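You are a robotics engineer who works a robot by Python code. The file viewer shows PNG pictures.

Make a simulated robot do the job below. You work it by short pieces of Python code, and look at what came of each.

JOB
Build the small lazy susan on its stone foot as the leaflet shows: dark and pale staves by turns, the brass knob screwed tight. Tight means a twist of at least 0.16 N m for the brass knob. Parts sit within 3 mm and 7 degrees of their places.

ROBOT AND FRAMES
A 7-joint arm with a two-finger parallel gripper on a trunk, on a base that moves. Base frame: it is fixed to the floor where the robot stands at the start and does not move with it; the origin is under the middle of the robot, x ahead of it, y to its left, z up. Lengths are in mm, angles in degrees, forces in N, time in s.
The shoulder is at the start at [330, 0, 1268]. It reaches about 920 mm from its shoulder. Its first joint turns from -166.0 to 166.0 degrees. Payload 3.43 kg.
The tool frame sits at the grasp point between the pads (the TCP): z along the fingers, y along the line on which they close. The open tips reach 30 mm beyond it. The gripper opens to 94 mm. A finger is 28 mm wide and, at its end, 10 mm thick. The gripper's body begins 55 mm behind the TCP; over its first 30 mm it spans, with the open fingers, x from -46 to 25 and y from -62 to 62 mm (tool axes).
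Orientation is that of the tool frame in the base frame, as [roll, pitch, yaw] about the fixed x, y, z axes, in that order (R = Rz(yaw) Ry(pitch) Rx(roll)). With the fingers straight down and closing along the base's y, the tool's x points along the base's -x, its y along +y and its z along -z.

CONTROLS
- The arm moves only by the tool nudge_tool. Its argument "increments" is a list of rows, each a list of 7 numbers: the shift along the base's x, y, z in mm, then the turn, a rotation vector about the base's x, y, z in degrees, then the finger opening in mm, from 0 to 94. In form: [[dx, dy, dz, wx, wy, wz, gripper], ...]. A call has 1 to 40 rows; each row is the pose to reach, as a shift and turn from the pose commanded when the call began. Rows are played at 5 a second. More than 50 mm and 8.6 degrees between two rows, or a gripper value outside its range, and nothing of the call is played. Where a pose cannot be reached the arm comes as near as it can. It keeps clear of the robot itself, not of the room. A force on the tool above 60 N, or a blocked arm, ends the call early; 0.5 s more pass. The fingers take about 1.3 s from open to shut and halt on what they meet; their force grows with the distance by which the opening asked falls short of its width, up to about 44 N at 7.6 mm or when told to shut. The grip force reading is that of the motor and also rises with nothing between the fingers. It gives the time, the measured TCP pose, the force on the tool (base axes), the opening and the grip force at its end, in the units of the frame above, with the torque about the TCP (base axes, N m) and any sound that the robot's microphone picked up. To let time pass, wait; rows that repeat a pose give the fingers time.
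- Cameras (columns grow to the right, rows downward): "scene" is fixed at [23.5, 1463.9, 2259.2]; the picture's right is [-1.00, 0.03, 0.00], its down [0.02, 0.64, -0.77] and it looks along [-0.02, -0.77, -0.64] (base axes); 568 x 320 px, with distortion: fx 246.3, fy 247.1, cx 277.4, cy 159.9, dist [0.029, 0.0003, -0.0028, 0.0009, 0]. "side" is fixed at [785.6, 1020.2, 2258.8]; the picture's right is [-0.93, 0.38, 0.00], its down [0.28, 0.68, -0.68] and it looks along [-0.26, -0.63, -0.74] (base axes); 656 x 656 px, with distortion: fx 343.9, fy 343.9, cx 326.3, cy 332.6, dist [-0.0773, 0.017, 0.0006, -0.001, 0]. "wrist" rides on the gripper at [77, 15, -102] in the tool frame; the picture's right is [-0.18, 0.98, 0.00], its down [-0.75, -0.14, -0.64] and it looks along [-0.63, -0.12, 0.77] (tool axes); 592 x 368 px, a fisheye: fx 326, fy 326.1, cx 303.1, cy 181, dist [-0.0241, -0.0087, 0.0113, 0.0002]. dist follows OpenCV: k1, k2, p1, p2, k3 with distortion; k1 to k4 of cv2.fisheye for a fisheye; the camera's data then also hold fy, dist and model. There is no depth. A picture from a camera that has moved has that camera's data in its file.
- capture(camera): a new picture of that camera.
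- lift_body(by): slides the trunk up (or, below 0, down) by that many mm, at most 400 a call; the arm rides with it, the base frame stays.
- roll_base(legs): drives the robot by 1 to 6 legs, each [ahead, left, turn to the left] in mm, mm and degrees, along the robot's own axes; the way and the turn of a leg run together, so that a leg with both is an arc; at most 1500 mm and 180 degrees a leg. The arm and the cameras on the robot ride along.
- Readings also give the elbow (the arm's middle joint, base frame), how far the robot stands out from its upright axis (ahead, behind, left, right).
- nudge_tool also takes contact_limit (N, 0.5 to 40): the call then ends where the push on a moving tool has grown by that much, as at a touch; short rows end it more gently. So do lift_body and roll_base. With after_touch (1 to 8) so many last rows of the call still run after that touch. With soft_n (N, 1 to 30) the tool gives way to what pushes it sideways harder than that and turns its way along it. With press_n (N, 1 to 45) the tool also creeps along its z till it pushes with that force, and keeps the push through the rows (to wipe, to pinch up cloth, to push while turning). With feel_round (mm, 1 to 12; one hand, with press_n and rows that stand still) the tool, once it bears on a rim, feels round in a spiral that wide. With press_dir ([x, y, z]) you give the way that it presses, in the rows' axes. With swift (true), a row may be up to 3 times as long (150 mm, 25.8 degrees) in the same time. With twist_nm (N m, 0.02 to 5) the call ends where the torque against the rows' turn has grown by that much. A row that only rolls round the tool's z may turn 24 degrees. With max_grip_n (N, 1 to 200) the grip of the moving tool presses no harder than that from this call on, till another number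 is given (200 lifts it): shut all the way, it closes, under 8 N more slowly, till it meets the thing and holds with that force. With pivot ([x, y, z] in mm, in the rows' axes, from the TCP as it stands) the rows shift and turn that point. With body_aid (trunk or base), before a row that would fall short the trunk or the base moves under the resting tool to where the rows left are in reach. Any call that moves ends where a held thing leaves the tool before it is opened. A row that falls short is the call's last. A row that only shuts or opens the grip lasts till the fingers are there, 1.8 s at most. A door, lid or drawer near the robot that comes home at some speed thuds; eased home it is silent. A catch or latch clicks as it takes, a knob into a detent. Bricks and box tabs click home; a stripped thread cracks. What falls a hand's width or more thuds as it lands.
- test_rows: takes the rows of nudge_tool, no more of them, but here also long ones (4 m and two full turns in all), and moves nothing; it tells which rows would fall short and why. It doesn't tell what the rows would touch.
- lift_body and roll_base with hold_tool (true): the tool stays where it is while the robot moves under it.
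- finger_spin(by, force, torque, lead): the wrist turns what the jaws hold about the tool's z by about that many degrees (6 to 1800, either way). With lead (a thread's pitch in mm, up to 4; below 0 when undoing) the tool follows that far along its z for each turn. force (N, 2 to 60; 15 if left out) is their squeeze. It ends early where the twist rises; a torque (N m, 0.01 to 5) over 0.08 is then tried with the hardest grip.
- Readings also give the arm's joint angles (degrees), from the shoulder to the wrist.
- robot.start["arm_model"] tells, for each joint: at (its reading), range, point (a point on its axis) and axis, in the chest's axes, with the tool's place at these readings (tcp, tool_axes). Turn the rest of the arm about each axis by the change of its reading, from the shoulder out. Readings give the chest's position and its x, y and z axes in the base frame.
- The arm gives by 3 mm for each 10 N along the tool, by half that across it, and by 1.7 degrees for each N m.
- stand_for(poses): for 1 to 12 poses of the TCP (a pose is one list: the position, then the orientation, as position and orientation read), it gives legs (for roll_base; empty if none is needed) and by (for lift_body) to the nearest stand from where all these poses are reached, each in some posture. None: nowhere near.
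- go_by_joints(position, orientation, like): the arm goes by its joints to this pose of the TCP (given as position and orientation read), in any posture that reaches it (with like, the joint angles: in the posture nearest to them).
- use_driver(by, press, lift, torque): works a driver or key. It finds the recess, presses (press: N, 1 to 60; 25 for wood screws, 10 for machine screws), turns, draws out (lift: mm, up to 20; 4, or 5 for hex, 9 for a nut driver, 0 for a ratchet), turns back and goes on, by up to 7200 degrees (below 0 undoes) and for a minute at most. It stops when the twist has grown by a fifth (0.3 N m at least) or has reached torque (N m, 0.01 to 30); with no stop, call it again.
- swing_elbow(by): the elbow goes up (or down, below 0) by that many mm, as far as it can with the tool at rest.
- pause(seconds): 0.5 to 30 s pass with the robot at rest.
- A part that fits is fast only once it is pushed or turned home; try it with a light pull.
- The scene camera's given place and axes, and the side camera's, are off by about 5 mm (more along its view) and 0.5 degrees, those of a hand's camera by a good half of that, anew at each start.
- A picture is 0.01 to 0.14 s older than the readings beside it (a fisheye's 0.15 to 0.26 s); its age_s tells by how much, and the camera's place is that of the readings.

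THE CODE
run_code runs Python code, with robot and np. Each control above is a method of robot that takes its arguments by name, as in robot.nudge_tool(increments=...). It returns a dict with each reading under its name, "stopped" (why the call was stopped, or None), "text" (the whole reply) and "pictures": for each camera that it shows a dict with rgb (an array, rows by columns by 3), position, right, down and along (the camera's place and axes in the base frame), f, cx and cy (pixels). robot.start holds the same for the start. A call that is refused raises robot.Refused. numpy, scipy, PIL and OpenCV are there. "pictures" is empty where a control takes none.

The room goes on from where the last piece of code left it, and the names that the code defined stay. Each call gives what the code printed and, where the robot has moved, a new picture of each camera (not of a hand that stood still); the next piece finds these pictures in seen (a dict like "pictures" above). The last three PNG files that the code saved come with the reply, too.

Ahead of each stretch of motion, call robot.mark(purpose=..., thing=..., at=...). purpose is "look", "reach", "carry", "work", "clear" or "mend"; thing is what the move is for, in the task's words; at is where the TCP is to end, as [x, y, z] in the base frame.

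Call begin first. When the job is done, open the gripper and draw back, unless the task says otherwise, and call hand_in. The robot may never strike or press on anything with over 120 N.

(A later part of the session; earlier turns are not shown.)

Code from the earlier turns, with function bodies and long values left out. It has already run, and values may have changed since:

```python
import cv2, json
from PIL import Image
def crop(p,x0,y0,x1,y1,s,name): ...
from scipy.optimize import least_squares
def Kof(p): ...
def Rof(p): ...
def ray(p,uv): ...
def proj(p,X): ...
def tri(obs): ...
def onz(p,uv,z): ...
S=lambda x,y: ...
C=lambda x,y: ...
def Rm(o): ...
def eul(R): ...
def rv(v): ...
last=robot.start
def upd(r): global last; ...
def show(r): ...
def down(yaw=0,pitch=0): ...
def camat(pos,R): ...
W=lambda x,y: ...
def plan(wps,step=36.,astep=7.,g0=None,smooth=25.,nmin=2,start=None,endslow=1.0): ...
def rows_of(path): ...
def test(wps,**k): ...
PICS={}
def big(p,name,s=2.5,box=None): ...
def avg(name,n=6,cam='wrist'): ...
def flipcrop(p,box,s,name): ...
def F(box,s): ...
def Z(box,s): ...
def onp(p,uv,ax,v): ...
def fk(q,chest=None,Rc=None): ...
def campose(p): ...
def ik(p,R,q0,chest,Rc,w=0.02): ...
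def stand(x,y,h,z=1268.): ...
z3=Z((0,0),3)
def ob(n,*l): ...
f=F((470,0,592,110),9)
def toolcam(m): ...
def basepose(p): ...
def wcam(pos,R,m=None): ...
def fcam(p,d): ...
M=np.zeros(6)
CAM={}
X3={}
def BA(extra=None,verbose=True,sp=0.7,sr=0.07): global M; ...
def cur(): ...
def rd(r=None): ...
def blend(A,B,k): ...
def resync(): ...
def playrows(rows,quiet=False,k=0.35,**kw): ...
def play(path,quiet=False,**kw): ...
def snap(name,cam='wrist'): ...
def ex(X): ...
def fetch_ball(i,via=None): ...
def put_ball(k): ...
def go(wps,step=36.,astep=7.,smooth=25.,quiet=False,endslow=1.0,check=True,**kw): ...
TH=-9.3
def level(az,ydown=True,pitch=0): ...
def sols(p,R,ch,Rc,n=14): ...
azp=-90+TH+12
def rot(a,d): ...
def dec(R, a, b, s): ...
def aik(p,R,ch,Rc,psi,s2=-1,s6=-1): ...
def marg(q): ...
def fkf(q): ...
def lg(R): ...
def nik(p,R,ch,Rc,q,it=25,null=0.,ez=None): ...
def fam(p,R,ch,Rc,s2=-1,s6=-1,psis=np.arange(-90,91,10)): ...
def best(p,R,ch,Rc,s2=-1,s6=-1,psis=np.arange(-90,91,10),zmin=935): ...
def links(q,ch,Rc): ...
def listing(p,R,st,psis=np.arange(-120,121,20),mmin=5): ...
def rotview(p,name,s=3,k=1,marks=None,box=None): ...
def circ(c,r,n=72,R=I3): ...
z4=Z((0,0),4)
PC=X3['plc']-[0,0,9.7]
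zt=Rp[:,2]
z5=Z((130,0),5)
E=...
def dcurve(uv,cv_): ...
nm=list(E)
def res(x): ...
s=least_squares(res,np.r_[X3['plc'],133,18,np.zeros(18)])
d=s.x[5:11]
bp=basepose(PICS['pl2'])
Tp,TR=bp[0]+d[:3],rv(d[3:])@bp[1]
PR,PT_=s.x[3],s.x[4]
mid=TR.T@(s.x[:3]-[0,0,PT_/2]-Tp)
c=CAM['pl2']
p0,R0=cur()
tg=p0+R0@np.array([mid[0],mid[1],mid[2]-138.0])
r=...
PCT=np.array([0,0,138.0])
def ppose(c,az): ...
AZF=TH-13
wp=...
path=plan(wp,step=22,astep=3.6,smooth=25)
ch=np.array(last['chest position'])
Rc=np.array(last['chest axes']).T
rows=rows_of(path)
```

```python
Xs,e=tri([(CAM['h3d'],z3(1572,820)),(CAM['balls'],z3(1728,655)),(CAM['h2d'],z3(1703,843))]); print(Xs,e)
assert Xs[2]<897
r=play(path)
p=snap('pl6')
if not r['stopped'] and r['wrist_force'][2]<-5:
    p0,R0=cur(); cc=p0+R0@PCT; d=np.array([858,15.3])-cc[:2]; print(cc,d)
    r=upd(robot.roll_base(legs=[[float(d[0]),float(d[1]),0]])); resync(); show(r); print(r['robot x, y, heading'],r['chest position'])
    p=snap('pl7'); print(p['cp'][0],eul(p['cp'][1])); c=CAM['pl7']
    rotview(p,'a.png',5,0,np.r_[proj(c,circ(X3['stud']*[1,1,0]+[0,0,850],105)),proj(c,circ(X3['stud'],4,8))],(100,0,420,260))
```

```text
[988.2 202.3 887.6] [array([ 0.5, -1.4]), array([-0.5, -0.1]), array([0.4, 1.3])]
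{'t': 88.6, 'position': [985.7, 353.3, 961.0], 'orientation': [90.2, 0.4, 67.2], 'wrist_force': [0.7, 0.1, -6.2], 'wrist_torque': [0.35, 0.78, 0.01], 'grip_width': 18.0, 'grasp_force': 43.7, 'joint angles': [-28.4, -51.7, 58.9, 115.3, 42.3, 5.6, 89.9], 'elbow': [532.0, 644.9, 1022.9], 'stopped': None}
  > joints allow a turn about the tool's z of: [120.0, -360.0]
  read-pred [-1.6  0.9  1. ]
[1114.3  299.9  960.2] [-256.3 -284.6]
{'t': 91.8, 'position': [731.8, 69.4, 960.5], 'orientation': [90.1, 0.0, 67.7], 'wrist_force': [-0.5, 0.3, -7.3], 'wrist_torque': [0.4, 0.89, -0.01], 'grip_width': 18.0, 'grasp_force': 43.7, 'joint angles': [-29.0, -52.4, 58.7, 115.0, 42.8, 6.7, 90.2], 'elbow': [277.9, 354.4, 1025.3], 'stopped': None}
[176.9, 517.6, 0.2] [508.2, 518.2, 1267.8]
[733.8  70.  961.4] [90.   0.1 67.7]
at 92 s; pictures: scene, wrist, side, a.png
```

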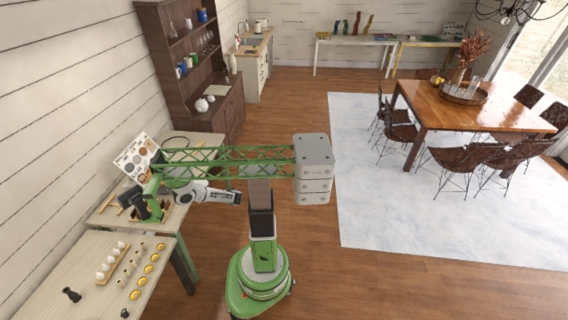

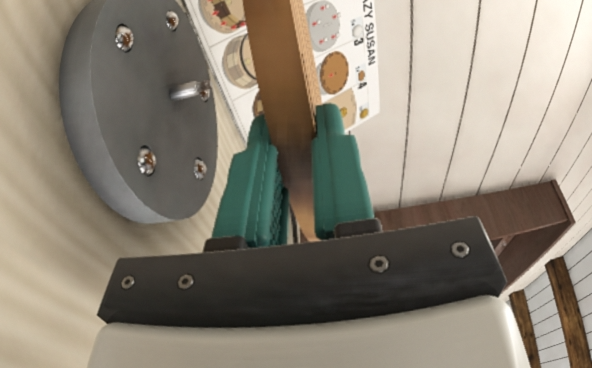

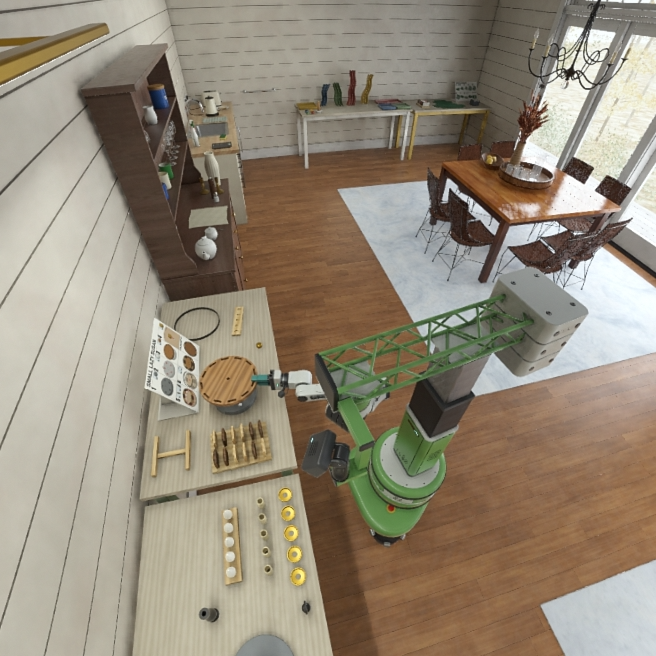

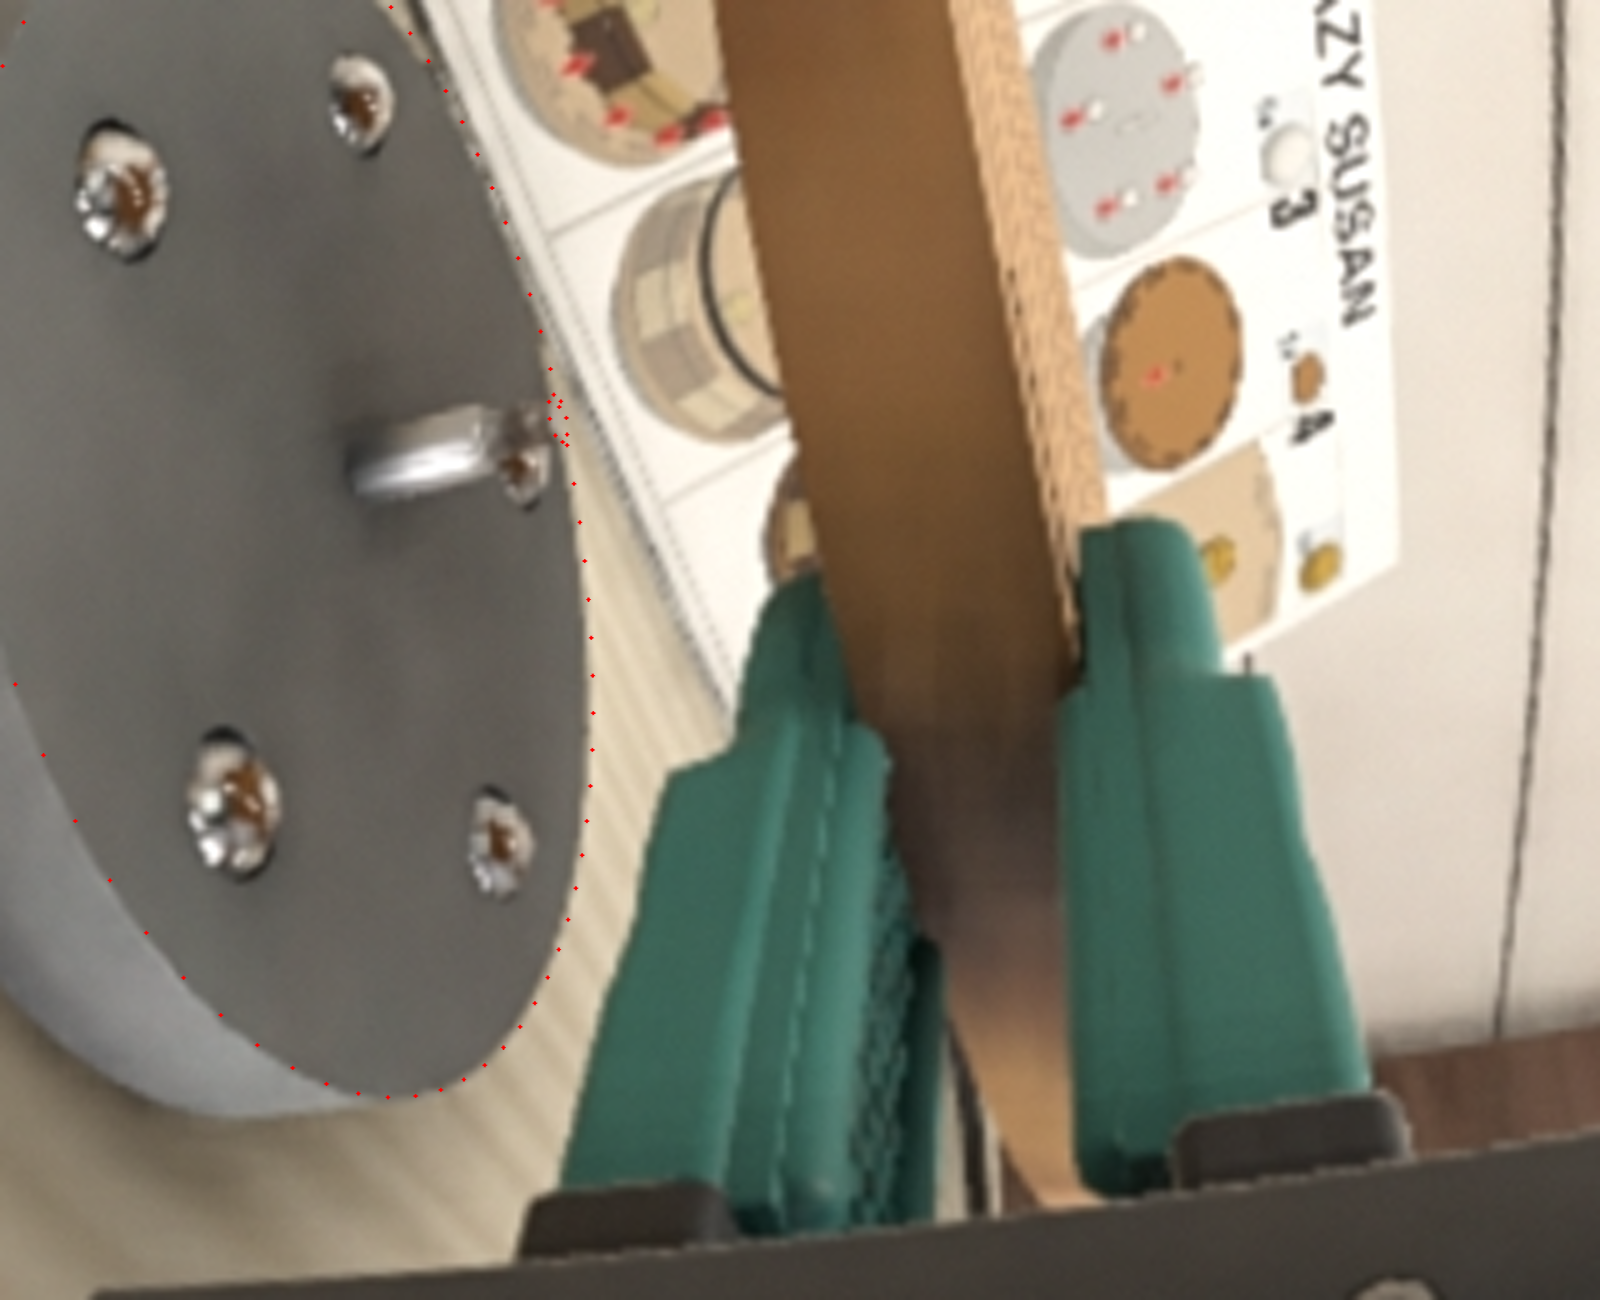

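```python
from scipy.ndimage import map_coordinates, gaussian_filter
def gmask(p,g):
    """pixels hidden by the gripper"""
    im=p['rgb'].astype(int); m=((im[...,1]-im[...,0]>18)&(im[...,2]-im[...,0]>8)).astype(np.uint8)
    cv2.fillPoly(m,[np.array([[114,256],[300,243],[479,214],[509,284],[530,368],[82,368],[95,314]])],1)
    for s in(-1,1):
        y0,y1=s*(g/2+2),s*(g/2+16)
        pts=proj(toolcam(M),[[x,y,z] for x in(-12,12) for y in(y0,y1) for z in(-56,-41)])
        cv2.fillConvexPoly(m,cv2.convexHull(pts.astype(np.float32)).astype(np.int32),1)
    return cv2.dilate(m,np.ones((5,5),np.uint8))>0
def findedges(p,uv,nrm,w=3.,mask=None,thr=4.,sign=0,sig=.6):
    im=gaussian_filter(p['rgb'].astype(float),(sig,sig,0)); t=np.arange(-w-.5,w+.51,.125)
    Pn=uv[:,None,:]+t[None,:,None]*nrm[:,None,:]
    v=np.stack([map_coordinates(im[...,k],[Pn[...,1],Pn[...,0]],order=3,mode='nearest') for k in range(3)],-1)
    d=(v[:,8:]-v[:,:-8]); tt=t[4:-4]
    g=np.linalg.norm(d,axis=2)/1.73 if sign==0 else sign*d.mean(2)
    i=g.argmax(1); ok=(g.max(1)>thr)&(i>0)&(i<len(tt)-1)
    out=uv+tt[i][:,None]*nrm; H,Wd=im.shape[:2]
    ok&=(out[:,0]>2)&(out[:,0]<Wd-3)&(out[:,1]>2)&(out[:,1]<H-3)
    if mask is not None: ok&=~mask[np.clip(out[:,1].round().astype(int),0,H-1),np.clip(out[:,0].round().astype(int),0,Wd-1)]
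    return out,ok
def curve_edges(p,c,X,closed=True,**k):
    uv=proj(c,X); tg=np.roll(uv,-1,0)-np.roll(uv,1,0); n=np.c_[tg[:,1],-tg[:,0]]; n/=np.linalg.norm(n,axis=1)[:,None]
    o,ok=findedges(p,uv,n,**k); return o,n,ok
def fitcircle(name,c0,r,g,free=(0,1),sel=None,w=3.,thr=4.):
    p=PICS[name]; c=CAM[name]; x=np.r_[c0,r].astype(float); mk=gmask(p,g); free=list(free)
    for it in range(3):
        o,n,ok=curve_edges(p,c,circ(x[:3],x[3],240),w=w if it==0 else 1.5,mask=mk,thr=thr)
        if sel is not None: ok&=sel(o)
        def res(y):
            z=x.copy(); z[free]=y; return ((proj(c,circ(z[:3],z[3],240))-o)*n).sum(1)[ok]
        s=least_squares(res,x[free],loss='cauchy',f_scale=.3); x[free]=s.x
    return x,ok.sum(),np.median(abs(s.fun)),o[ok]
F0=np.array([857.9,15.3,850.])
for n_,g_ in [('h1h',19),('h5d',19),('h4d',19),('h3d',19),('h2d',19),('balls',31),('pl7',18)]:
    a=fitcircle(n_,F0,104.7,g_,(0,1,3)); b=fitcircle(n_,F0,105,g_,(0,1,2)); print(n_,a[0],a[1],round(a[2],2),'| r=105:',b[0],round(b[2],2))
Tp,TR=basepose(PICS['pl7']); print(Tp,cur()[0])
for fr in (a[0],b[0]): print('foot axis in tool',TR.T@(fr[:3]-Tp))
rotview(PICS['pl7'],'a.png',5,0,b[3],(40,0,300,240))
```

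```text
h1h [858.2  15.4 850.  104.7] 106 0.12 | r=105: [858.5  15.4 849.6 105. ] 0.12
h5d [857.5  15.3 850.  105. ] 94 0.13 | r=105: [857.5  15.3 850.  105. ] 0.12
h4d [858.   15.2 850.  104.6] 108 0.13 | r=105: [858.   14.9 849.5 105. ] 0.12
h3d [858.6  15.2 850.  104.8] 124 0.12 | r=105: [858.8  15.  849.7 105. ] 0.13
h2d [858.5  15.5 850.  104.1] 105 0.23 | r=105: [859.8  15.1 848.8 105. ] 0.24
balls [858.5  14.3 850.  105.6] 180 0.13 | r=105: [857.4  14.2 851.2 105. ] 0.13
pl7 [856.1  15.6 850.  103.4] 166 0.13 | r=105: [859.  13. 848. 105.] 0.13
[732.8  69.7 960.9] [731.8  69.4 960.5]
foot axis in tool [  -3.2 -110.8  134.7]
foot axis in tool [  -4.5 -112.8  138.4]
at 92 s; pictures: a.png
```

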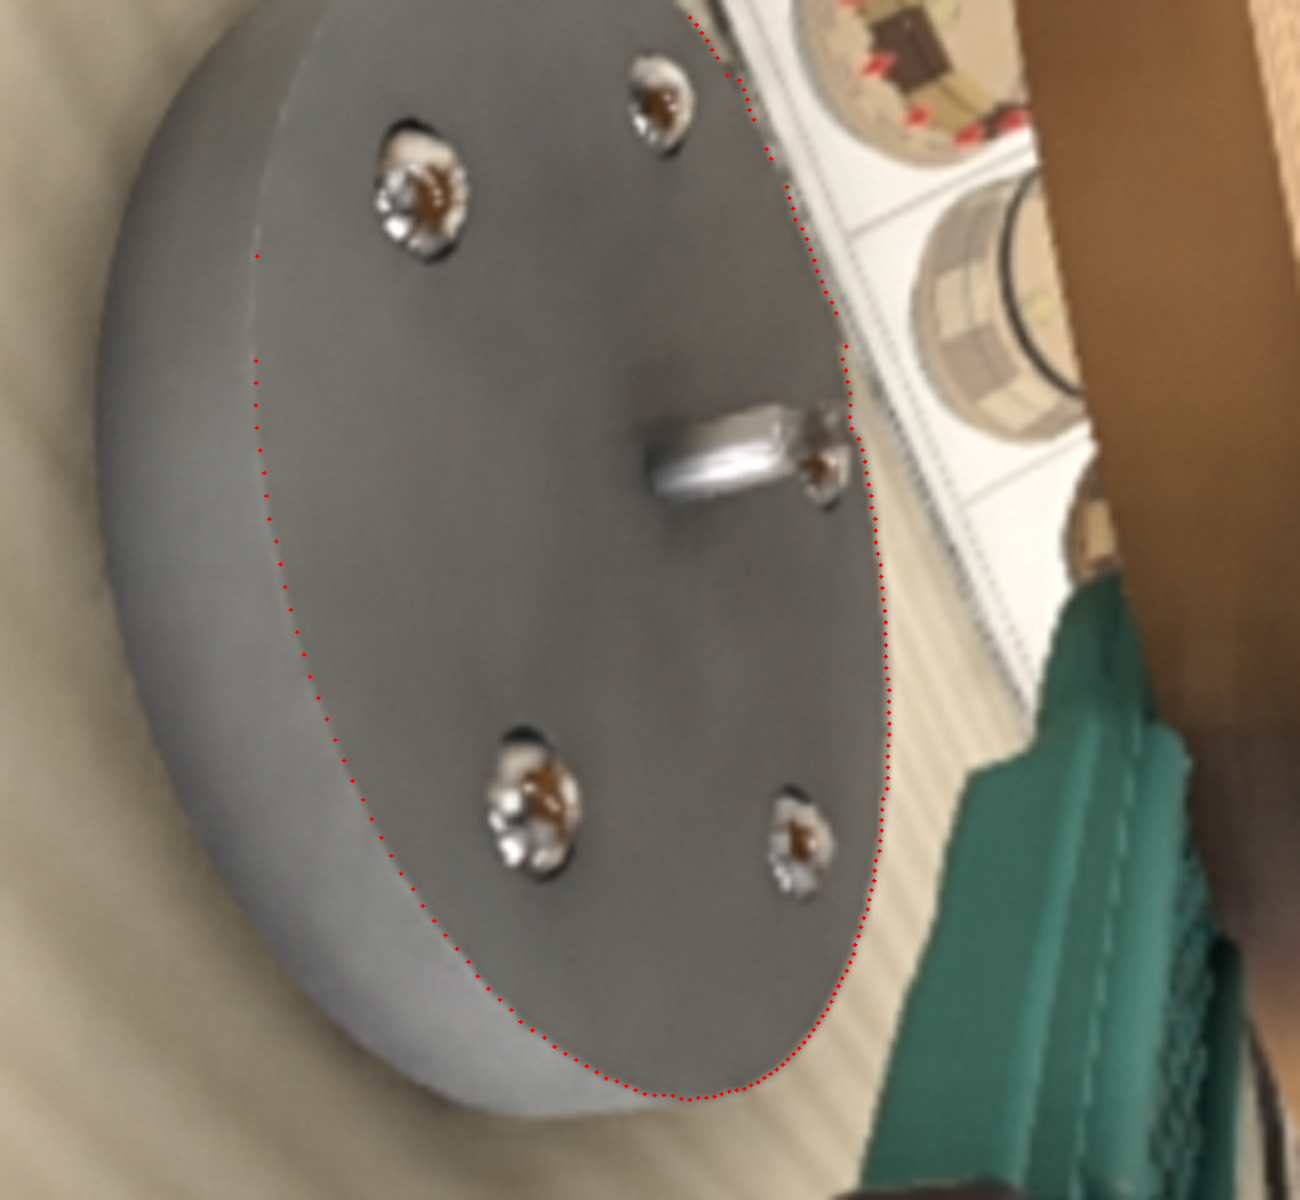

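```python
p0,R0=cur(); Rl=level(AZF,False)
tg=p0+R0@np.array([-3.9,0,-.8])+[0,0,-58]
robot.mark(purpose='carry',thing='platter',at=(tg-[0,0,35]).tolist())
r=go([(tg,R0,0)],step=13,endslow=1.5)
p=snap('pl8'); Tp,TR=basepose(p); print(Tp,eul(TR))
for rr in (104.3,104.7):
    b=fitcircle('pl8',F0,rr,18,(0,1,2)); print(b[0],b[1],round(b[2],2),'foot axis in tool',TR.T@(b[0][:3]-Tp))
rotview(p,'a.png',5,0,b[3],(120,0,380,240))
l=links(np.array(r['joint angles']),np.array(r['chest position']),np.array(r['chest axes']).T); print(l['w5'],l['w7'])
```

```text
{'t': 93.6, 'position': [731.2, 66.8, 901.6], 'orientation': [90.0, 0.1, 67.7], 'wrist_force': [-0.4, -0.1, -8.2], 'wrist_torque': [0.32, 0.87, -0.02], 'grip_width': 18.0, 'grasp_force': 43.9, 'joint angles': [-32.6, -52.3, 54.0, 105.3, 42.9, 16.7, 89.0], 'elbow': [290.8, 343.7, 1022.9], 'stopped': None}
  > joints allow a turn about the tool's z of: [100.0, -340.0]
  read-pred [ 1.6  0.7 -0.9]
[730.7  66.6 901.7] [90.   0.  67.7]
[859.8  12.9 847.  104.3] 58 0.14 foot axis in tool [ -0.8 -54.8 139.8]
[860.5  12.3 846.7 104.7] 58 0.15 foot axis in tool [ -1.1 -55.  140.6]
[564.3 204.2 902.4] [539.9 144.5 901.3]
at 94 s; pictures: scene, wrist, side, a.png
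```

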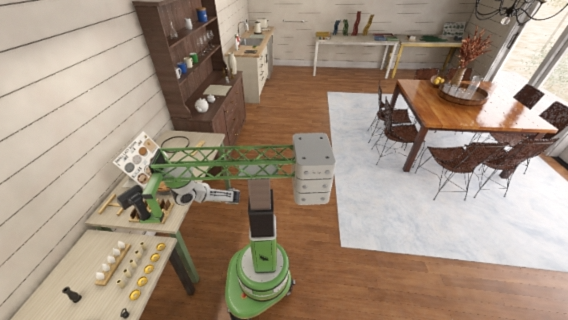

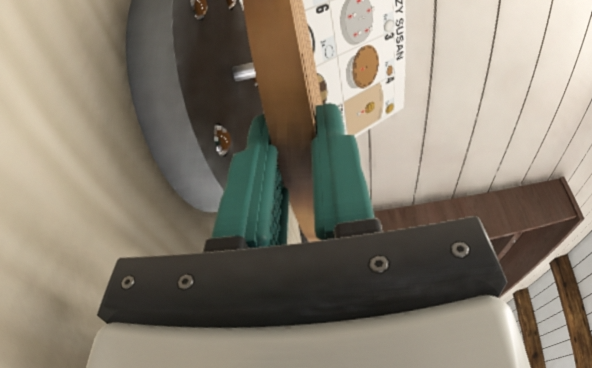

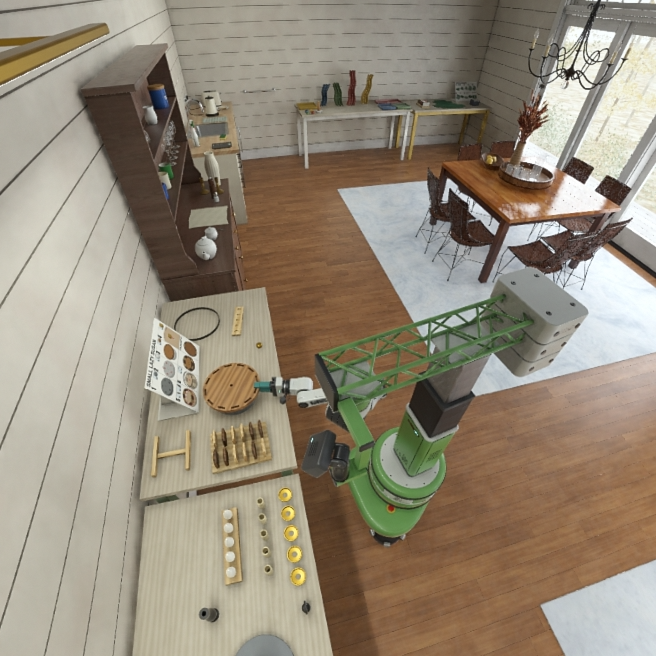

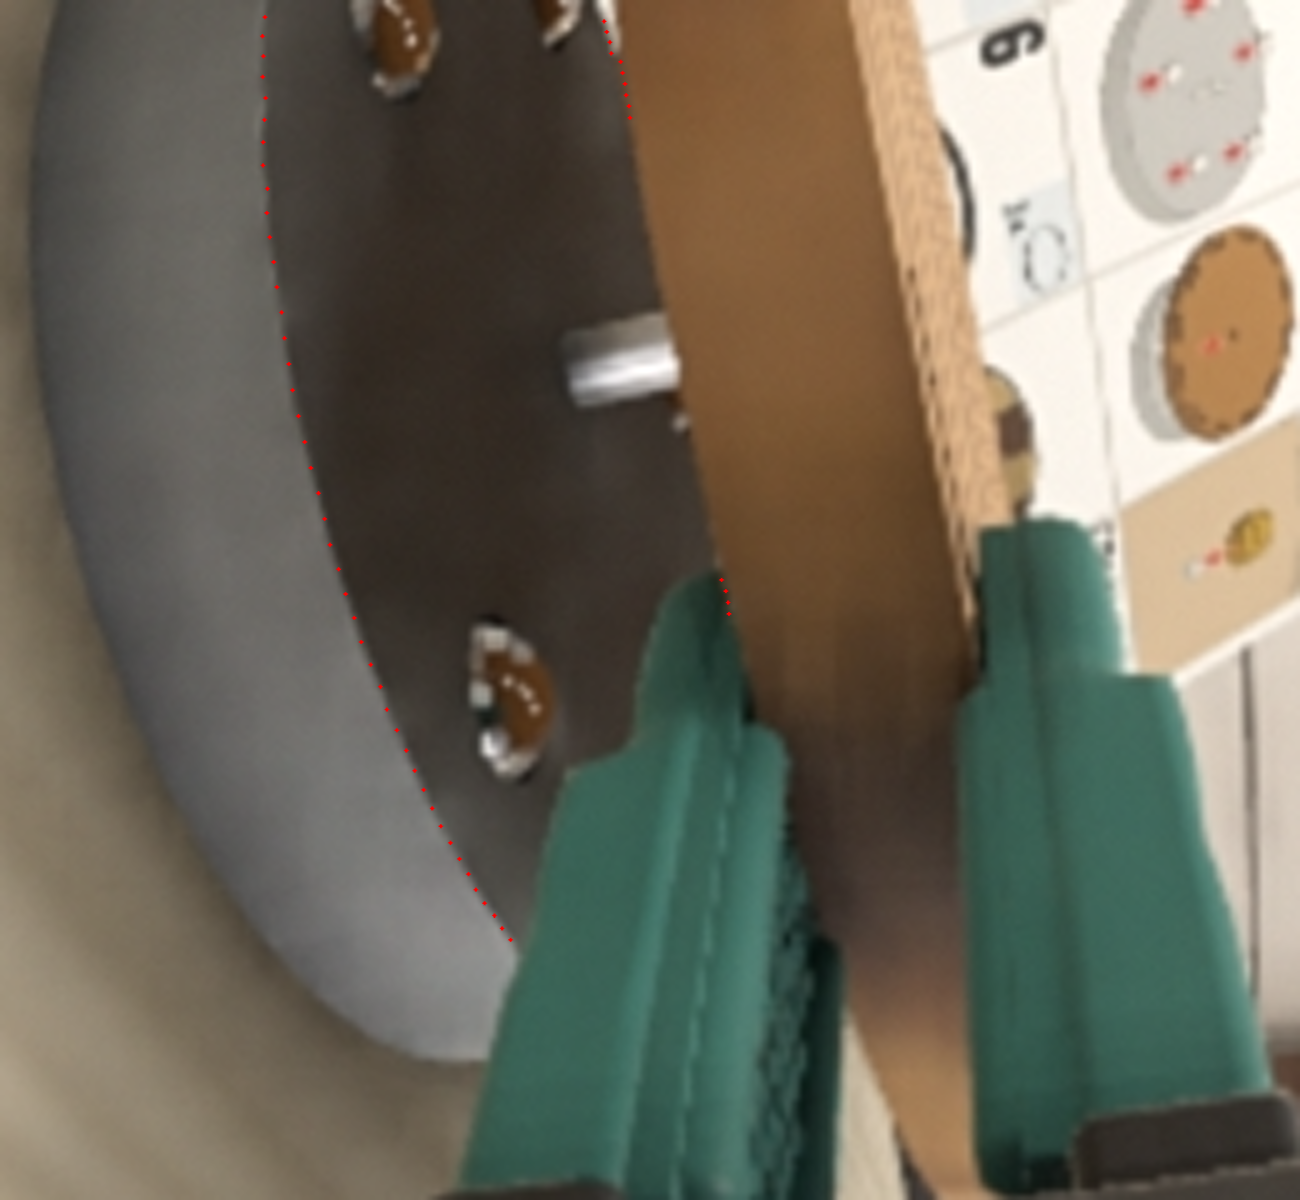

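```python
zs=Z((120,0),5); tc=toolcam(M)
print(onp(tc,zs(640,318),2,138),onp(tc,zs(652,398),2,138),onp(tc,zs(646,358),2,138))
sx=onp(tc,zs(646,358),2,138)[0]
p0,R0=cur(); d=R0@np.array([np.clip(sx,-1.5,1.5),0,0])
rows=[[d[0],d[1],-z,0,0,0,0] for z in np.r_[2,4.5,7,np.arange(9,34.1,1.5)]]
r=playrows(rows,contact_limit=3.5)
p=snap('pl9'); print(p['cp'][0]); rotview(p,'a.png',5,0,None,(140,0,400,240))
```

```text
[  6.1 -40.8 138. ] [ -7.6 -42.5 138. ] [ -0.7 -41.6 138. ]
{'t': 96.9, 'position': [730.0, 66.6, 881.1], 'orientation': [88.9, 0.1, 67.9], 'wrist_force': [-0.5, 1.5, -3.9], 'wrist_torque': [0.19, 0.47, 0.04], 'grip_width': 18.0, 'grasp_force': 44.3, 'joint angles': [-34.5, -51.9, 52.4, 101.0, 42.6, 21.9, 89.1], 'elbow': [297.9, 337.7, 1022.1], 'stopped': "stopped in row 14: the force on the tool changed by as much as was asked; the commanded pose now lies on the row's line, as far along as the tool got"}
  > joints allow a turn about the tool's z of: [100.0, -340.0]
  > stopped in row 14: the force on the tool changed by as much as was asked; the commanded pose now lies on the row's line, as far along as the tool got
  read-pred [ 0.1  0.9 11.9]
[730.5  66.2 882.2]
at 97 s; pictures: scene, wrist, side, a.png
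```

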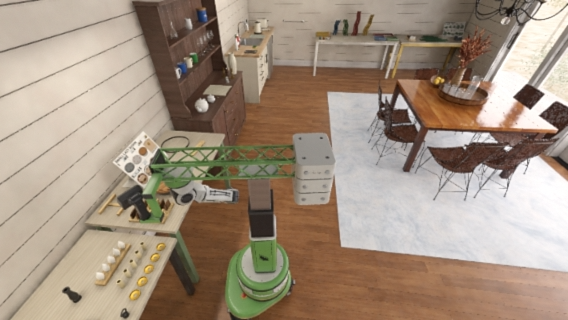

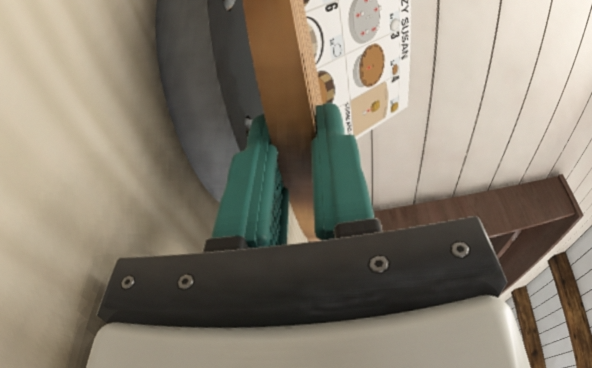

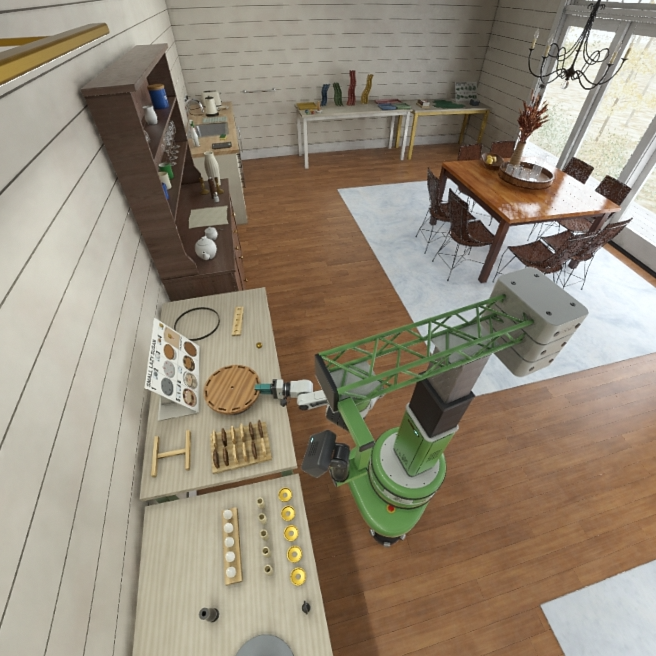

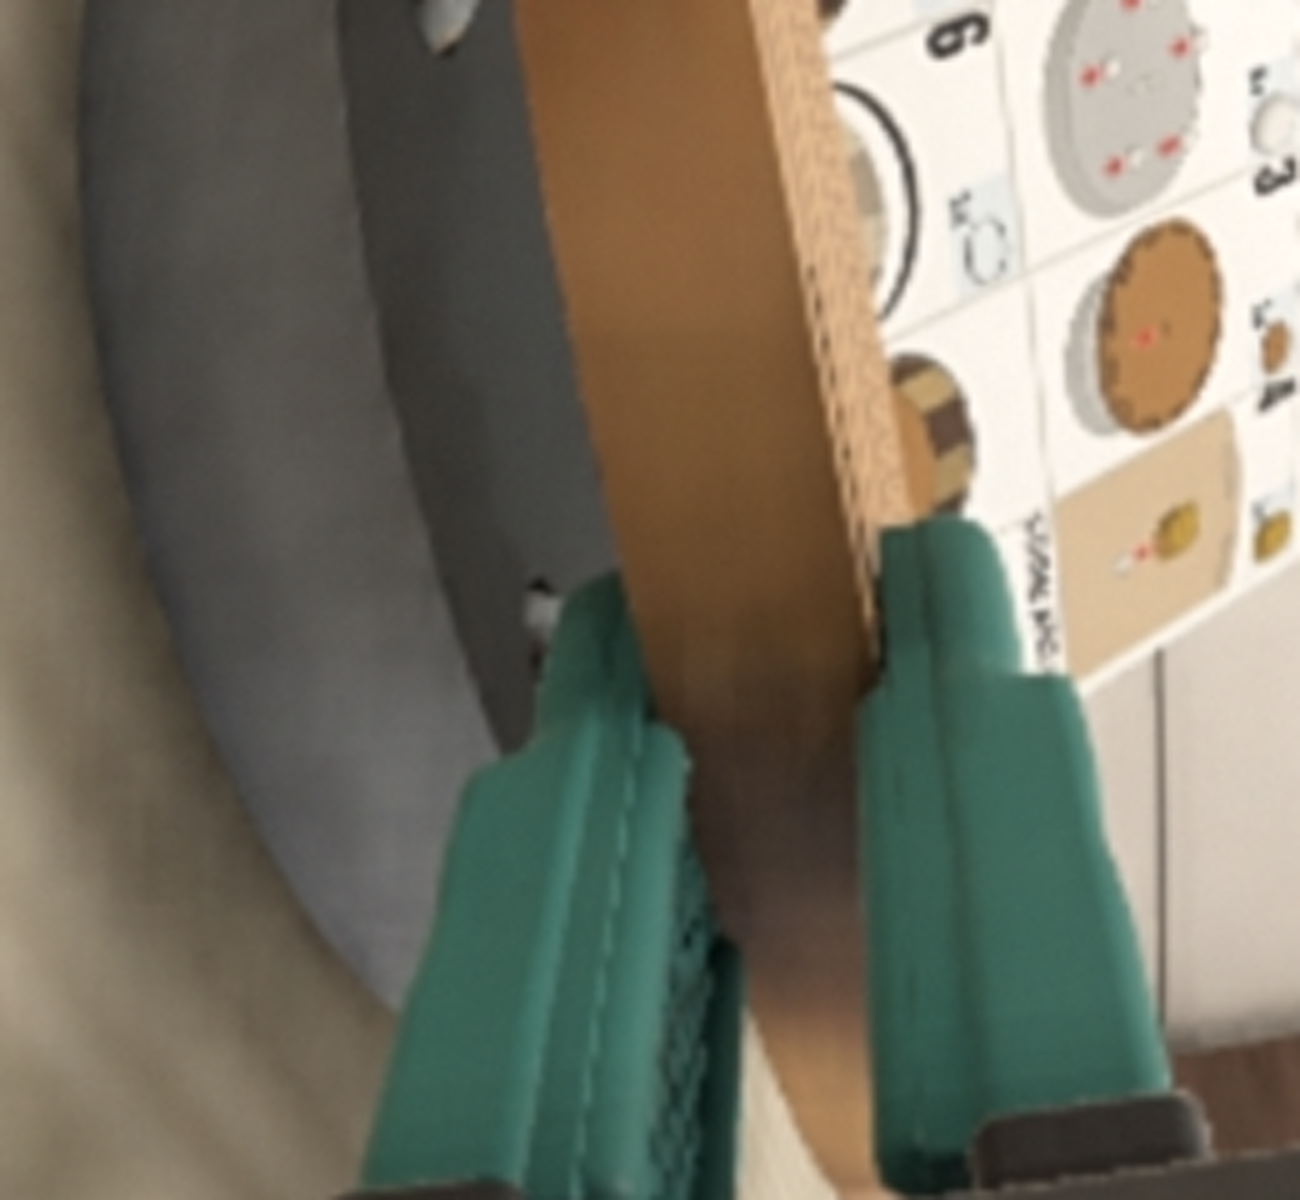

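```python
p0,R0=cur(); xt=Rl[:,0]; zt=Rl[:,2]
def spiral(rmax,n,a0=0,turns=1.25,dz=0):
    o=[]
    for i in range(1,n+1):
        a=np.radians(a0)+2*np.pi*turns*(i-1)/(n-1); rr=rmax*min(1,.5+.25*i)
        d=rr*(np.cos(a)*zt+1.3*np.sin(a)*xt); o.append([d[0],d[1],-dz*i/n,0,0,0,0])
    return o
robot.mark(purpose='work',thing='platter',at=[730,66.6,869])
rows=spiral(1.2,9,a0=90,turns=1.0,dz=.6)+[[0,0,-.6,0,0,0,0]]*3
r=playrows(rows,contact_limit=4)
```

```text
{'t': 98.7, 'position': [729.7, 65.1, 881.5], 'orientation': [88.8, 0.0, 68.4], 'wrist_force': [0.2, 1.9, -3.2], 'wrist_torque': [0.24, 0.46, 0.2], 'grip_width': 18.0, 'grasp_force': 43.5, 'joint angles': [-35.2, -52.5, 52.2, 100.5, 42.7, 23.0, 89.8], 'elbow': [297.3, 332.9, 1023.3], 'stopped': "stopped in row 7: the force on the tool changed by as much as was asked; the commanded pose now lies on the row's line, as far along as the tool got"}
  > joints allow a turn about the tool's z of: [100.0, -340.0]
  > stopped in row 7: the force on the tool changed by as much as was asked; the commanded pose now lies on the row's line, as far along as the tool got
  read-pred [-0.3 -1.5  1. ]
at 99 s; pictures: scene, wrist, side
```

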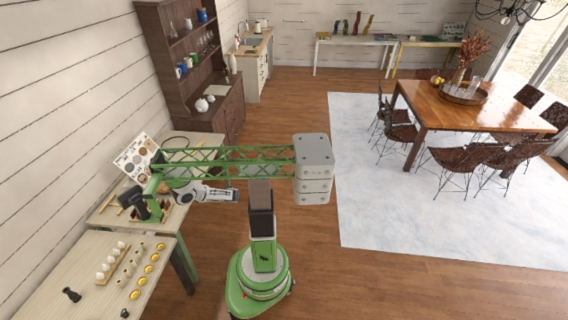

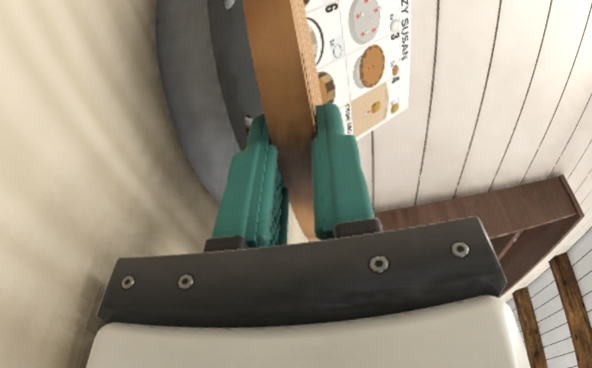

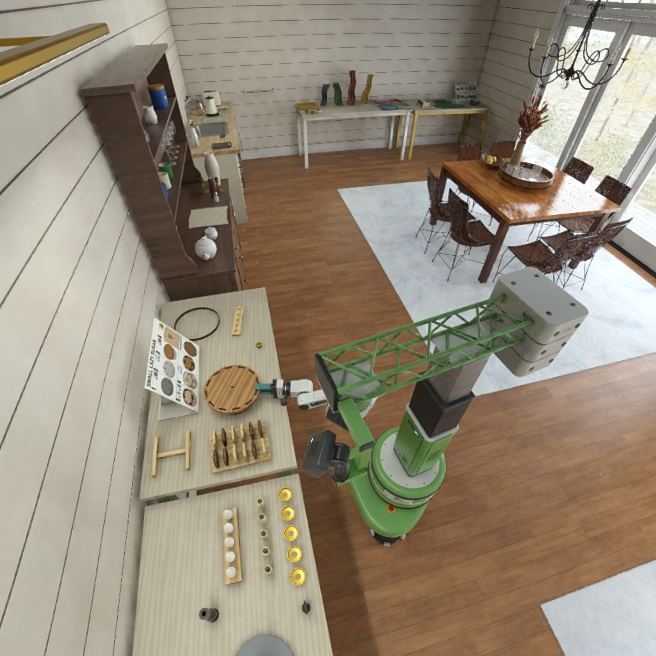

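```python
snap('pl10')
tc=toolcam(M)
def platter_in_tool(name,g,x0=(0,0,138,0,0),pri=(3,.3,3,.3,.3),draw=None):
    p=PICS[name]; mk=gmask(p,g); x=np.array(x0,float); x0=x.copy()
    def cv(x,s):
        R=rv([x[3],0,x[4]]); B=R@np.array([[1,0,0],[0,0,1],[0,1,0.]]); return proj(tc,circ(x[:3]+R@[0,s*8.95,0],133.4,720,B))
    a=np.linspace(0,2*np.pi,720,endpoint=False); Nn=np.c_[np.cos(a),np.sin(a)]
    near=((tc['position'][[0,2]]-(x[[0,2]]+133.4*Nn))*Nn).sum(1)>0
    for it in range(3):
        dat=[]
        for s in(-1,1):
            uv=cv(x,s); tg=np.roll(uv,-1,0)-np.roll(uv,1,0); n=np.c_[tg[:,1],-tg[:,0]]; n/=np.linalg.norm(n,axis=1)[:,None]
            o,ok=findedges(p,uv,n,w=2.5 if it==0 else 1.5,mask=mk,thr=6)
            if s<0: ok&=near
            else: ok&=(o[:,1]<100)
            dat.append((s,o,n,ok))
        def res(x): return np.concatenate([((cv(x,s)-o)*n).sum(1)[ok]/.5 for s,o,n,ok in dat]+[(x-x0)/pri])
        s_=least_squares(res,x,loss='cauchy',f_scale=1.); x=s_.x
    cov=np.linalg.inv(s_.jac.T@s_.jac)
    if draw: rotview(p,draw,5,0,np.concatenate([o[ok][::2] for s,o,n,ok in dat]),(200,0,380,260))
    return np.round(x,2).tolist(),np.round(np.sqrt(np.diag(cov)),2).tolist(),[int(d[3].sum()) for d in dat]
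print('pl2',platter_in_tool('pl2',31,(0.9,1.6,185,0,0),(3,2,3,.2,.2)))
print('pl3',platter_in_tool('pl3',31,pri=(3,2,3,.2,.2),draw='a.png'))
for n in ('pl4','pl5','pl6','pl7','pl8','pl9','pl10'): print(n,platter_in_tool(n,18,pri=(3,1,3,.5,.3),draw='b.png' if n=='pl7' else None))
def foot_in_tool(name,g,hs=None):
    p=PICS[name]; c=CAM[name]; mk=gmask(p,g); x=F0.copy(); a=np.linspace(0,2*np.pi,360,endpoint=False); Nn=np.c_[np.cos(a),np.sin(a)]
    near=((c['position'][:2]-(x[:2]+105*Nn))*Nn).sum(1)>5
    for it in range(3):
        dat=[]
        for dz in (0,-30):
            o,n,ok=curve_edges(p,c,circ(x+[0,0,dz],104.8,360),w=3.5 if it==0 else 1.5,mask=mk)
            if dz<0 or name!='pl7': ok&=near
            dat.append((dz,o,n,ok))
        def res(x): return np.concatenate([((proj(c,circ(x+[0,0,dz],104.8,360))-o)*n).sum(1)[ok]/.5 for dz,o,n,ok in dat])
        s_=least_squares(res,x,loss='cauchy'); x=s_.x
    Tp,TR=basepose(p); return x,TR.T@(x+[0,0,26]-Tp),np.median(abs(s_.fun))
for n in ('pl7','pl8','pl9','pl10'): print(n,foot_in_tool(n,18))
```

```text
pl2 ([-0.43, 1.25, 187.66, -0.03, -0.14], [0.5, 0.05, 0.47, 0.02, 0.05], [115, 164])
pl3 ([3.72, -0.24, 132.61, 0.27, 0.11], [0.64, 0.05, 0.31, 0.03, 0.08], [78, 124])
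pl4 ([-3.9, -0.22, 138.95, -0.08, -0.14], [0.5, 0.05, 0.31, 0.03, 0.07], [100, 138])
pl5 ([-1.63, -1.06, 138.85, 0.25, -0.24], [0.77, 0.05, 0.38, 0.03, 0.09], [63, 138])
pl6 ([-2.93, -1.28, 139.15, 0.35, -0.22], [0.55, 0.05, 0.3, 0.03, 0.07], [89, 138])
pl7 ([-3.0, -1.32, 138.89, 0.36, -0.21], [0.52, 0.06, 0.29, 0.03, 0.08], [88, 115])
pl8 ([-3.07, -1.26, 138.56, 0.38, -0.29], [0.51, 0.06, 0.3, 0.03, 0.07], [90, 128])
pl9 ([-2.35, -1.07, 138.75, 0.29, -0.24], [0.53, 0.05, 0.31, 0.03, 0.07], [91, 114])
pl10 ([-2.24, -0.94, 138.8, 0.22, -0.24], [0.49, 0.06, 0.28, 0.03, 0.07], [94, 115])
pl7 (array([858.2,  14.4, 848.8]), array([ -3.5, -86. , 137.1]), np.float64(0.2789175198969))
pl8 (array([858. ,  14.7, 848.4]), array([  0.3, -27.3, 137.4]), np.float64(0.24991738004859876))
pl9 (array([859.6,  14.9, 848.9]), array([  1. ,  -9.4, 139. ]), np.float64(0.48266951264254193))
pl10 (array([860.4,  14.6, 849.2]), array([  1. ,  -9.6, 139.4]), np.float64(0.2737816006725085))
at 99 s; pictures: a.png, b.png
```

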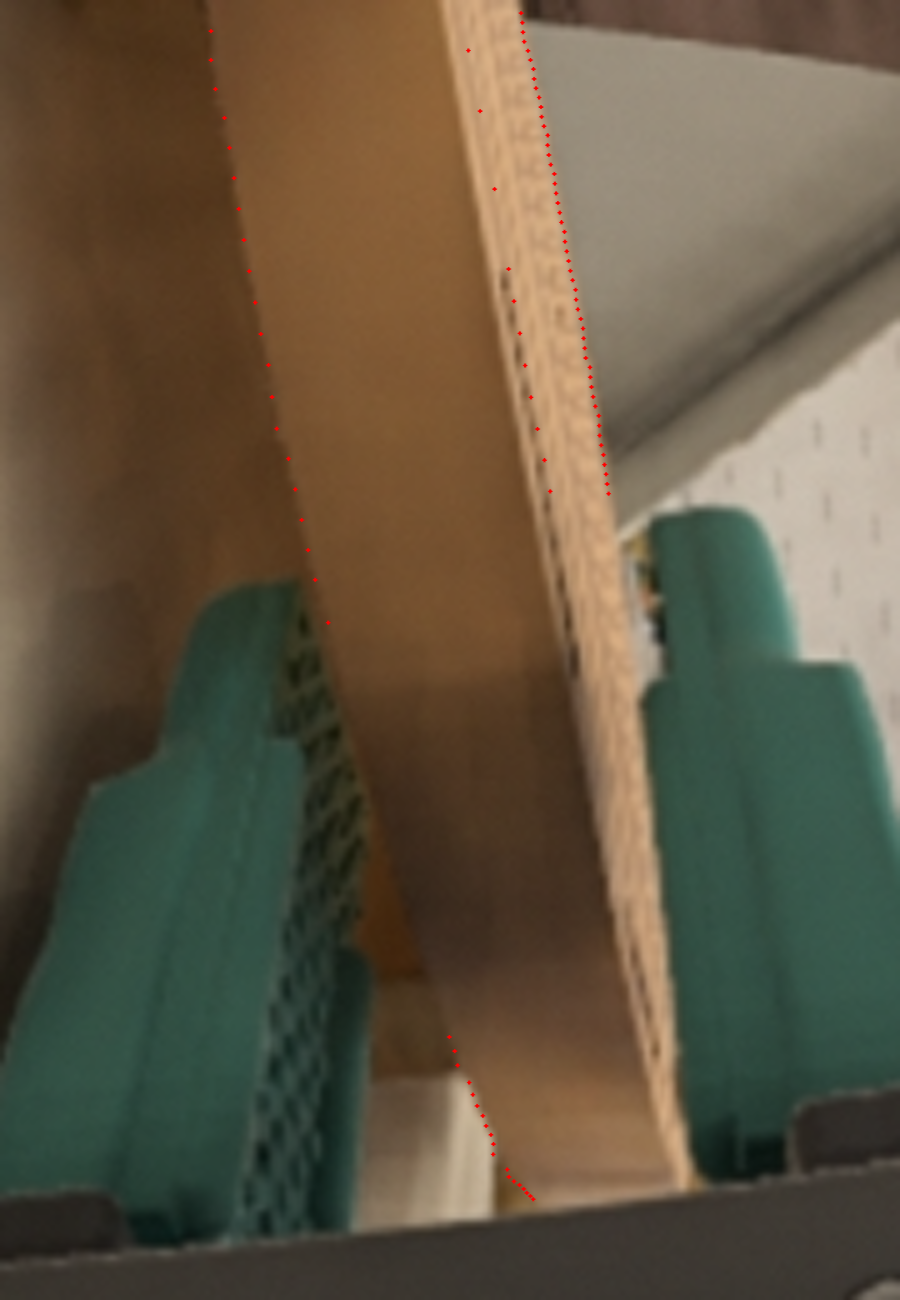

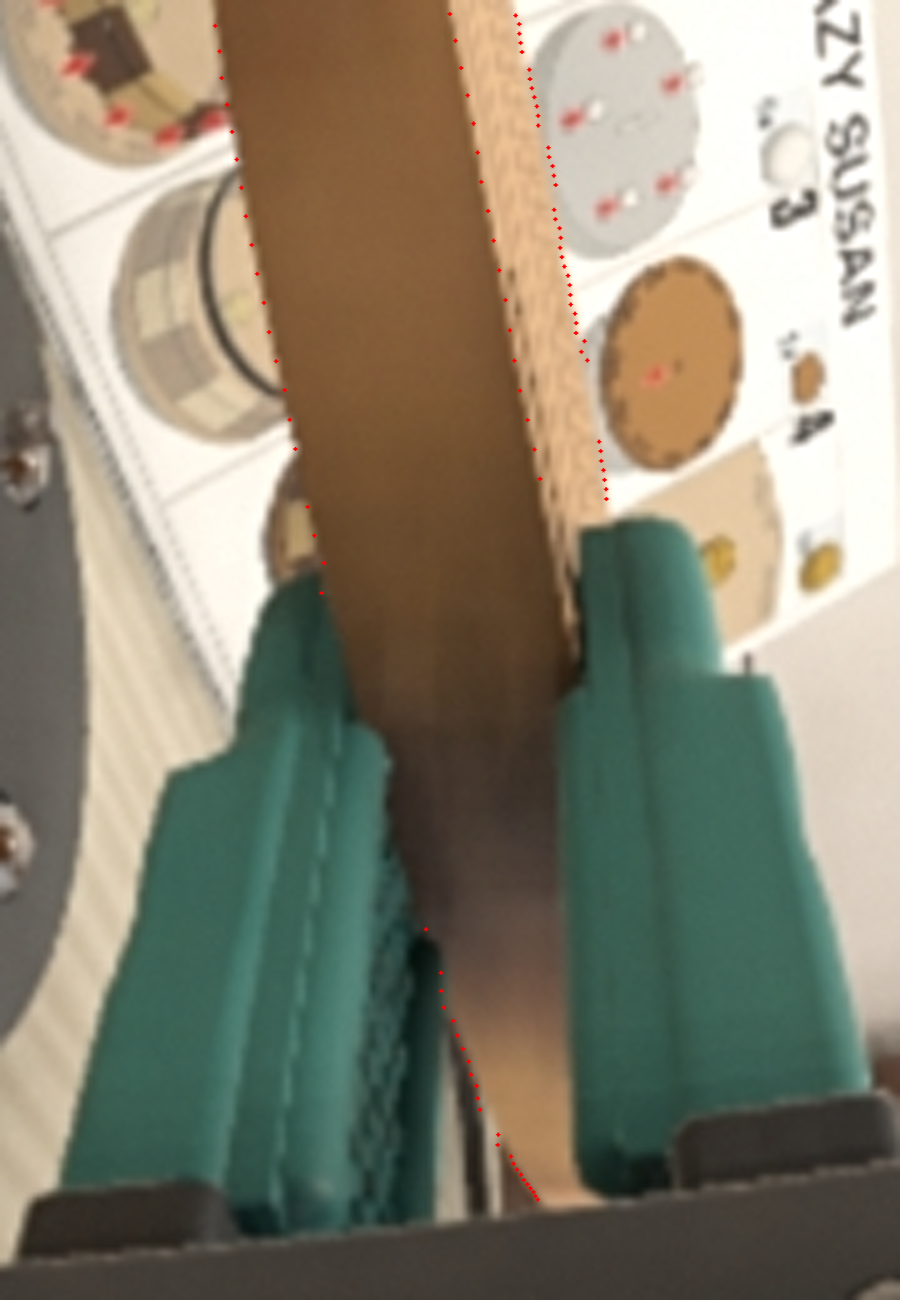

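```python
rows=[[*(xt[:2]*s),0,0,0,0,0] for s in (.8,1.6,2.4,3.1,3.8,4.4,4.8,4.8,4.8)]
r=playrows(rows)
p=snap('pl11'); print(platter_in_tool('pl11',18,pri=(3,1,3,.5,.3)),foot_in_tool('pl11',18))
```

```text
{'t': 100.6, 'position': [731.8, 68.2, 881.4], 'orientation': [89.0, 0.0, 67.4], 'wrist_force': [-0.2, -2.3, -1.6], 'wrist_torque': [0.14, 0.32, -0.24], 'grip_width': 18.0, 'grasp_force': 43.8, 'joint angles': [-33.6, -50.9, 52.7, 101.8, 42.6, 20.4, 88.4], 'elbow': [298.4, 342.2, 1017.6], 'stopped': None}
  > mean force: [-1.47, -1.35, -2.3]
  > joints allow a turn about the tool's z of: [100.0, -340.0]
  read-pred [ 0.3 -1.3 -0.1]
([-2.23, -0.93, 138.69, 0.23, -0.26], [0.49, 0.05, 0.29, 0.03, 0.07], [93, 115]) (array([859.4,  16. , 848.7]), array([ -0.6,  -9.5, 138.1]), np.float64(0.2562717588376619))
at 101 s; pictures: scene, wrist, side
```

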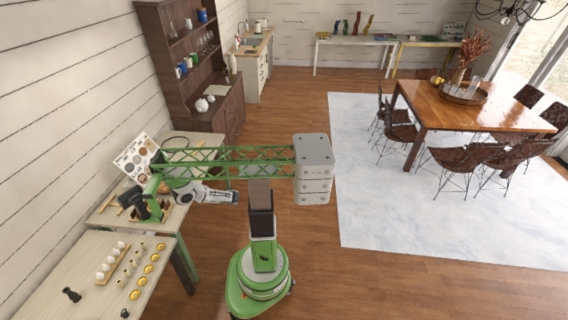

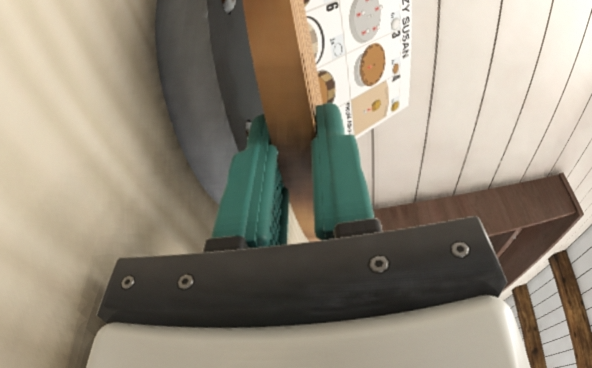

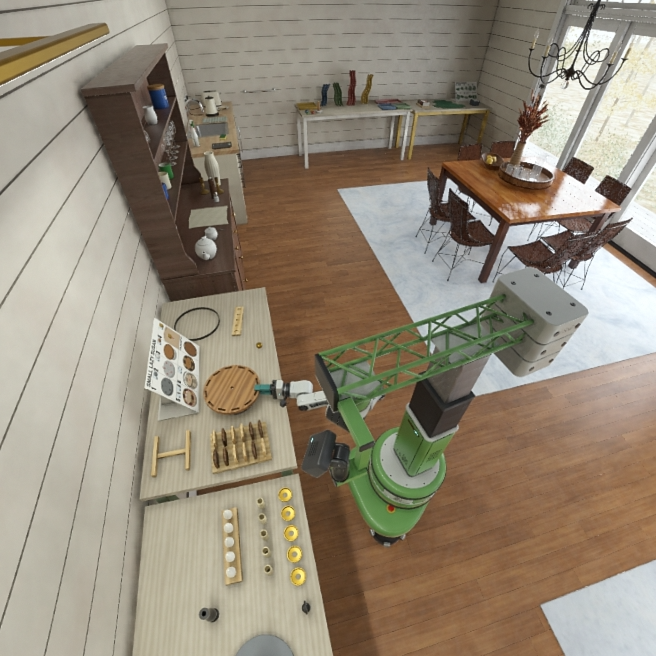

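```python
rows=[[*(zt[:2]*s),0,0,0,0,0] for s in (-.8,-1.6,-.8,0,.8,1.6,.8,0,0,0)]
r=playrows(rows)
p=snap('pl12'); print(platter_in_tool('pl12',18,pri=(3,1,3,.5,.3)),foot_in_tool('pl12',18))
# stud's size from the earlier close view
c=CAM['h4d']; st=X3['stud']
mk=np.concatenate([proj(c,circ([st[0],st[1],z],r_,16)) for z,r_ in((850,6),(874,6),(886.7,4))])
rotview(PICS['h4d'],'a.png',14,0,mk,(110,10,190,85))
c=CAM['h3d']; mk=np.concatenate([proj(c,circ([st[0],st[1],z],r_,16)) for z,r_ in((850,6),(874,6),(886.7,4))])
rotview(PICS['h3d'],'b.png',14,0,mk,(145,170,215,245))
```

```text
{'t': 102.7, 'position': [731.3, 69.2, 881.0], 'orientation': [90.1, 0.0, 67.8], 'wrist_force': [-3.3, 0.6, -6.0], 'wrist_torque': [0.36, 0.86, -0.01], 'grip_width': 18.0, 'grasp_force': 44.3, 'joint angles': [-33.7, -51.5, 52.6, 102.2, 42.7, 19.4, 88.6], 'elbow': [294.9, 341.6, 1018.8], 'stopped': None}
  > mean force: [-2.78, 1.11, -7.05]
  > joints allow a turn about the tool's z of: [100.0, -340.0]
  read-pred [-0.3  0.1 -0.5]
([-2.28, -1.16, 138.91, 0.3, -0.27], [0.49, 0.06, 0.3, 0.03, 0.07], [93, 103]) (array([860.3,  13.8, 849.7]), array([ -2.7,  -6.2, 140.1]), np.float64(0.37464272538624876))
at 103 s; pictures: scene, wrist, side, a.png, b.png
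```

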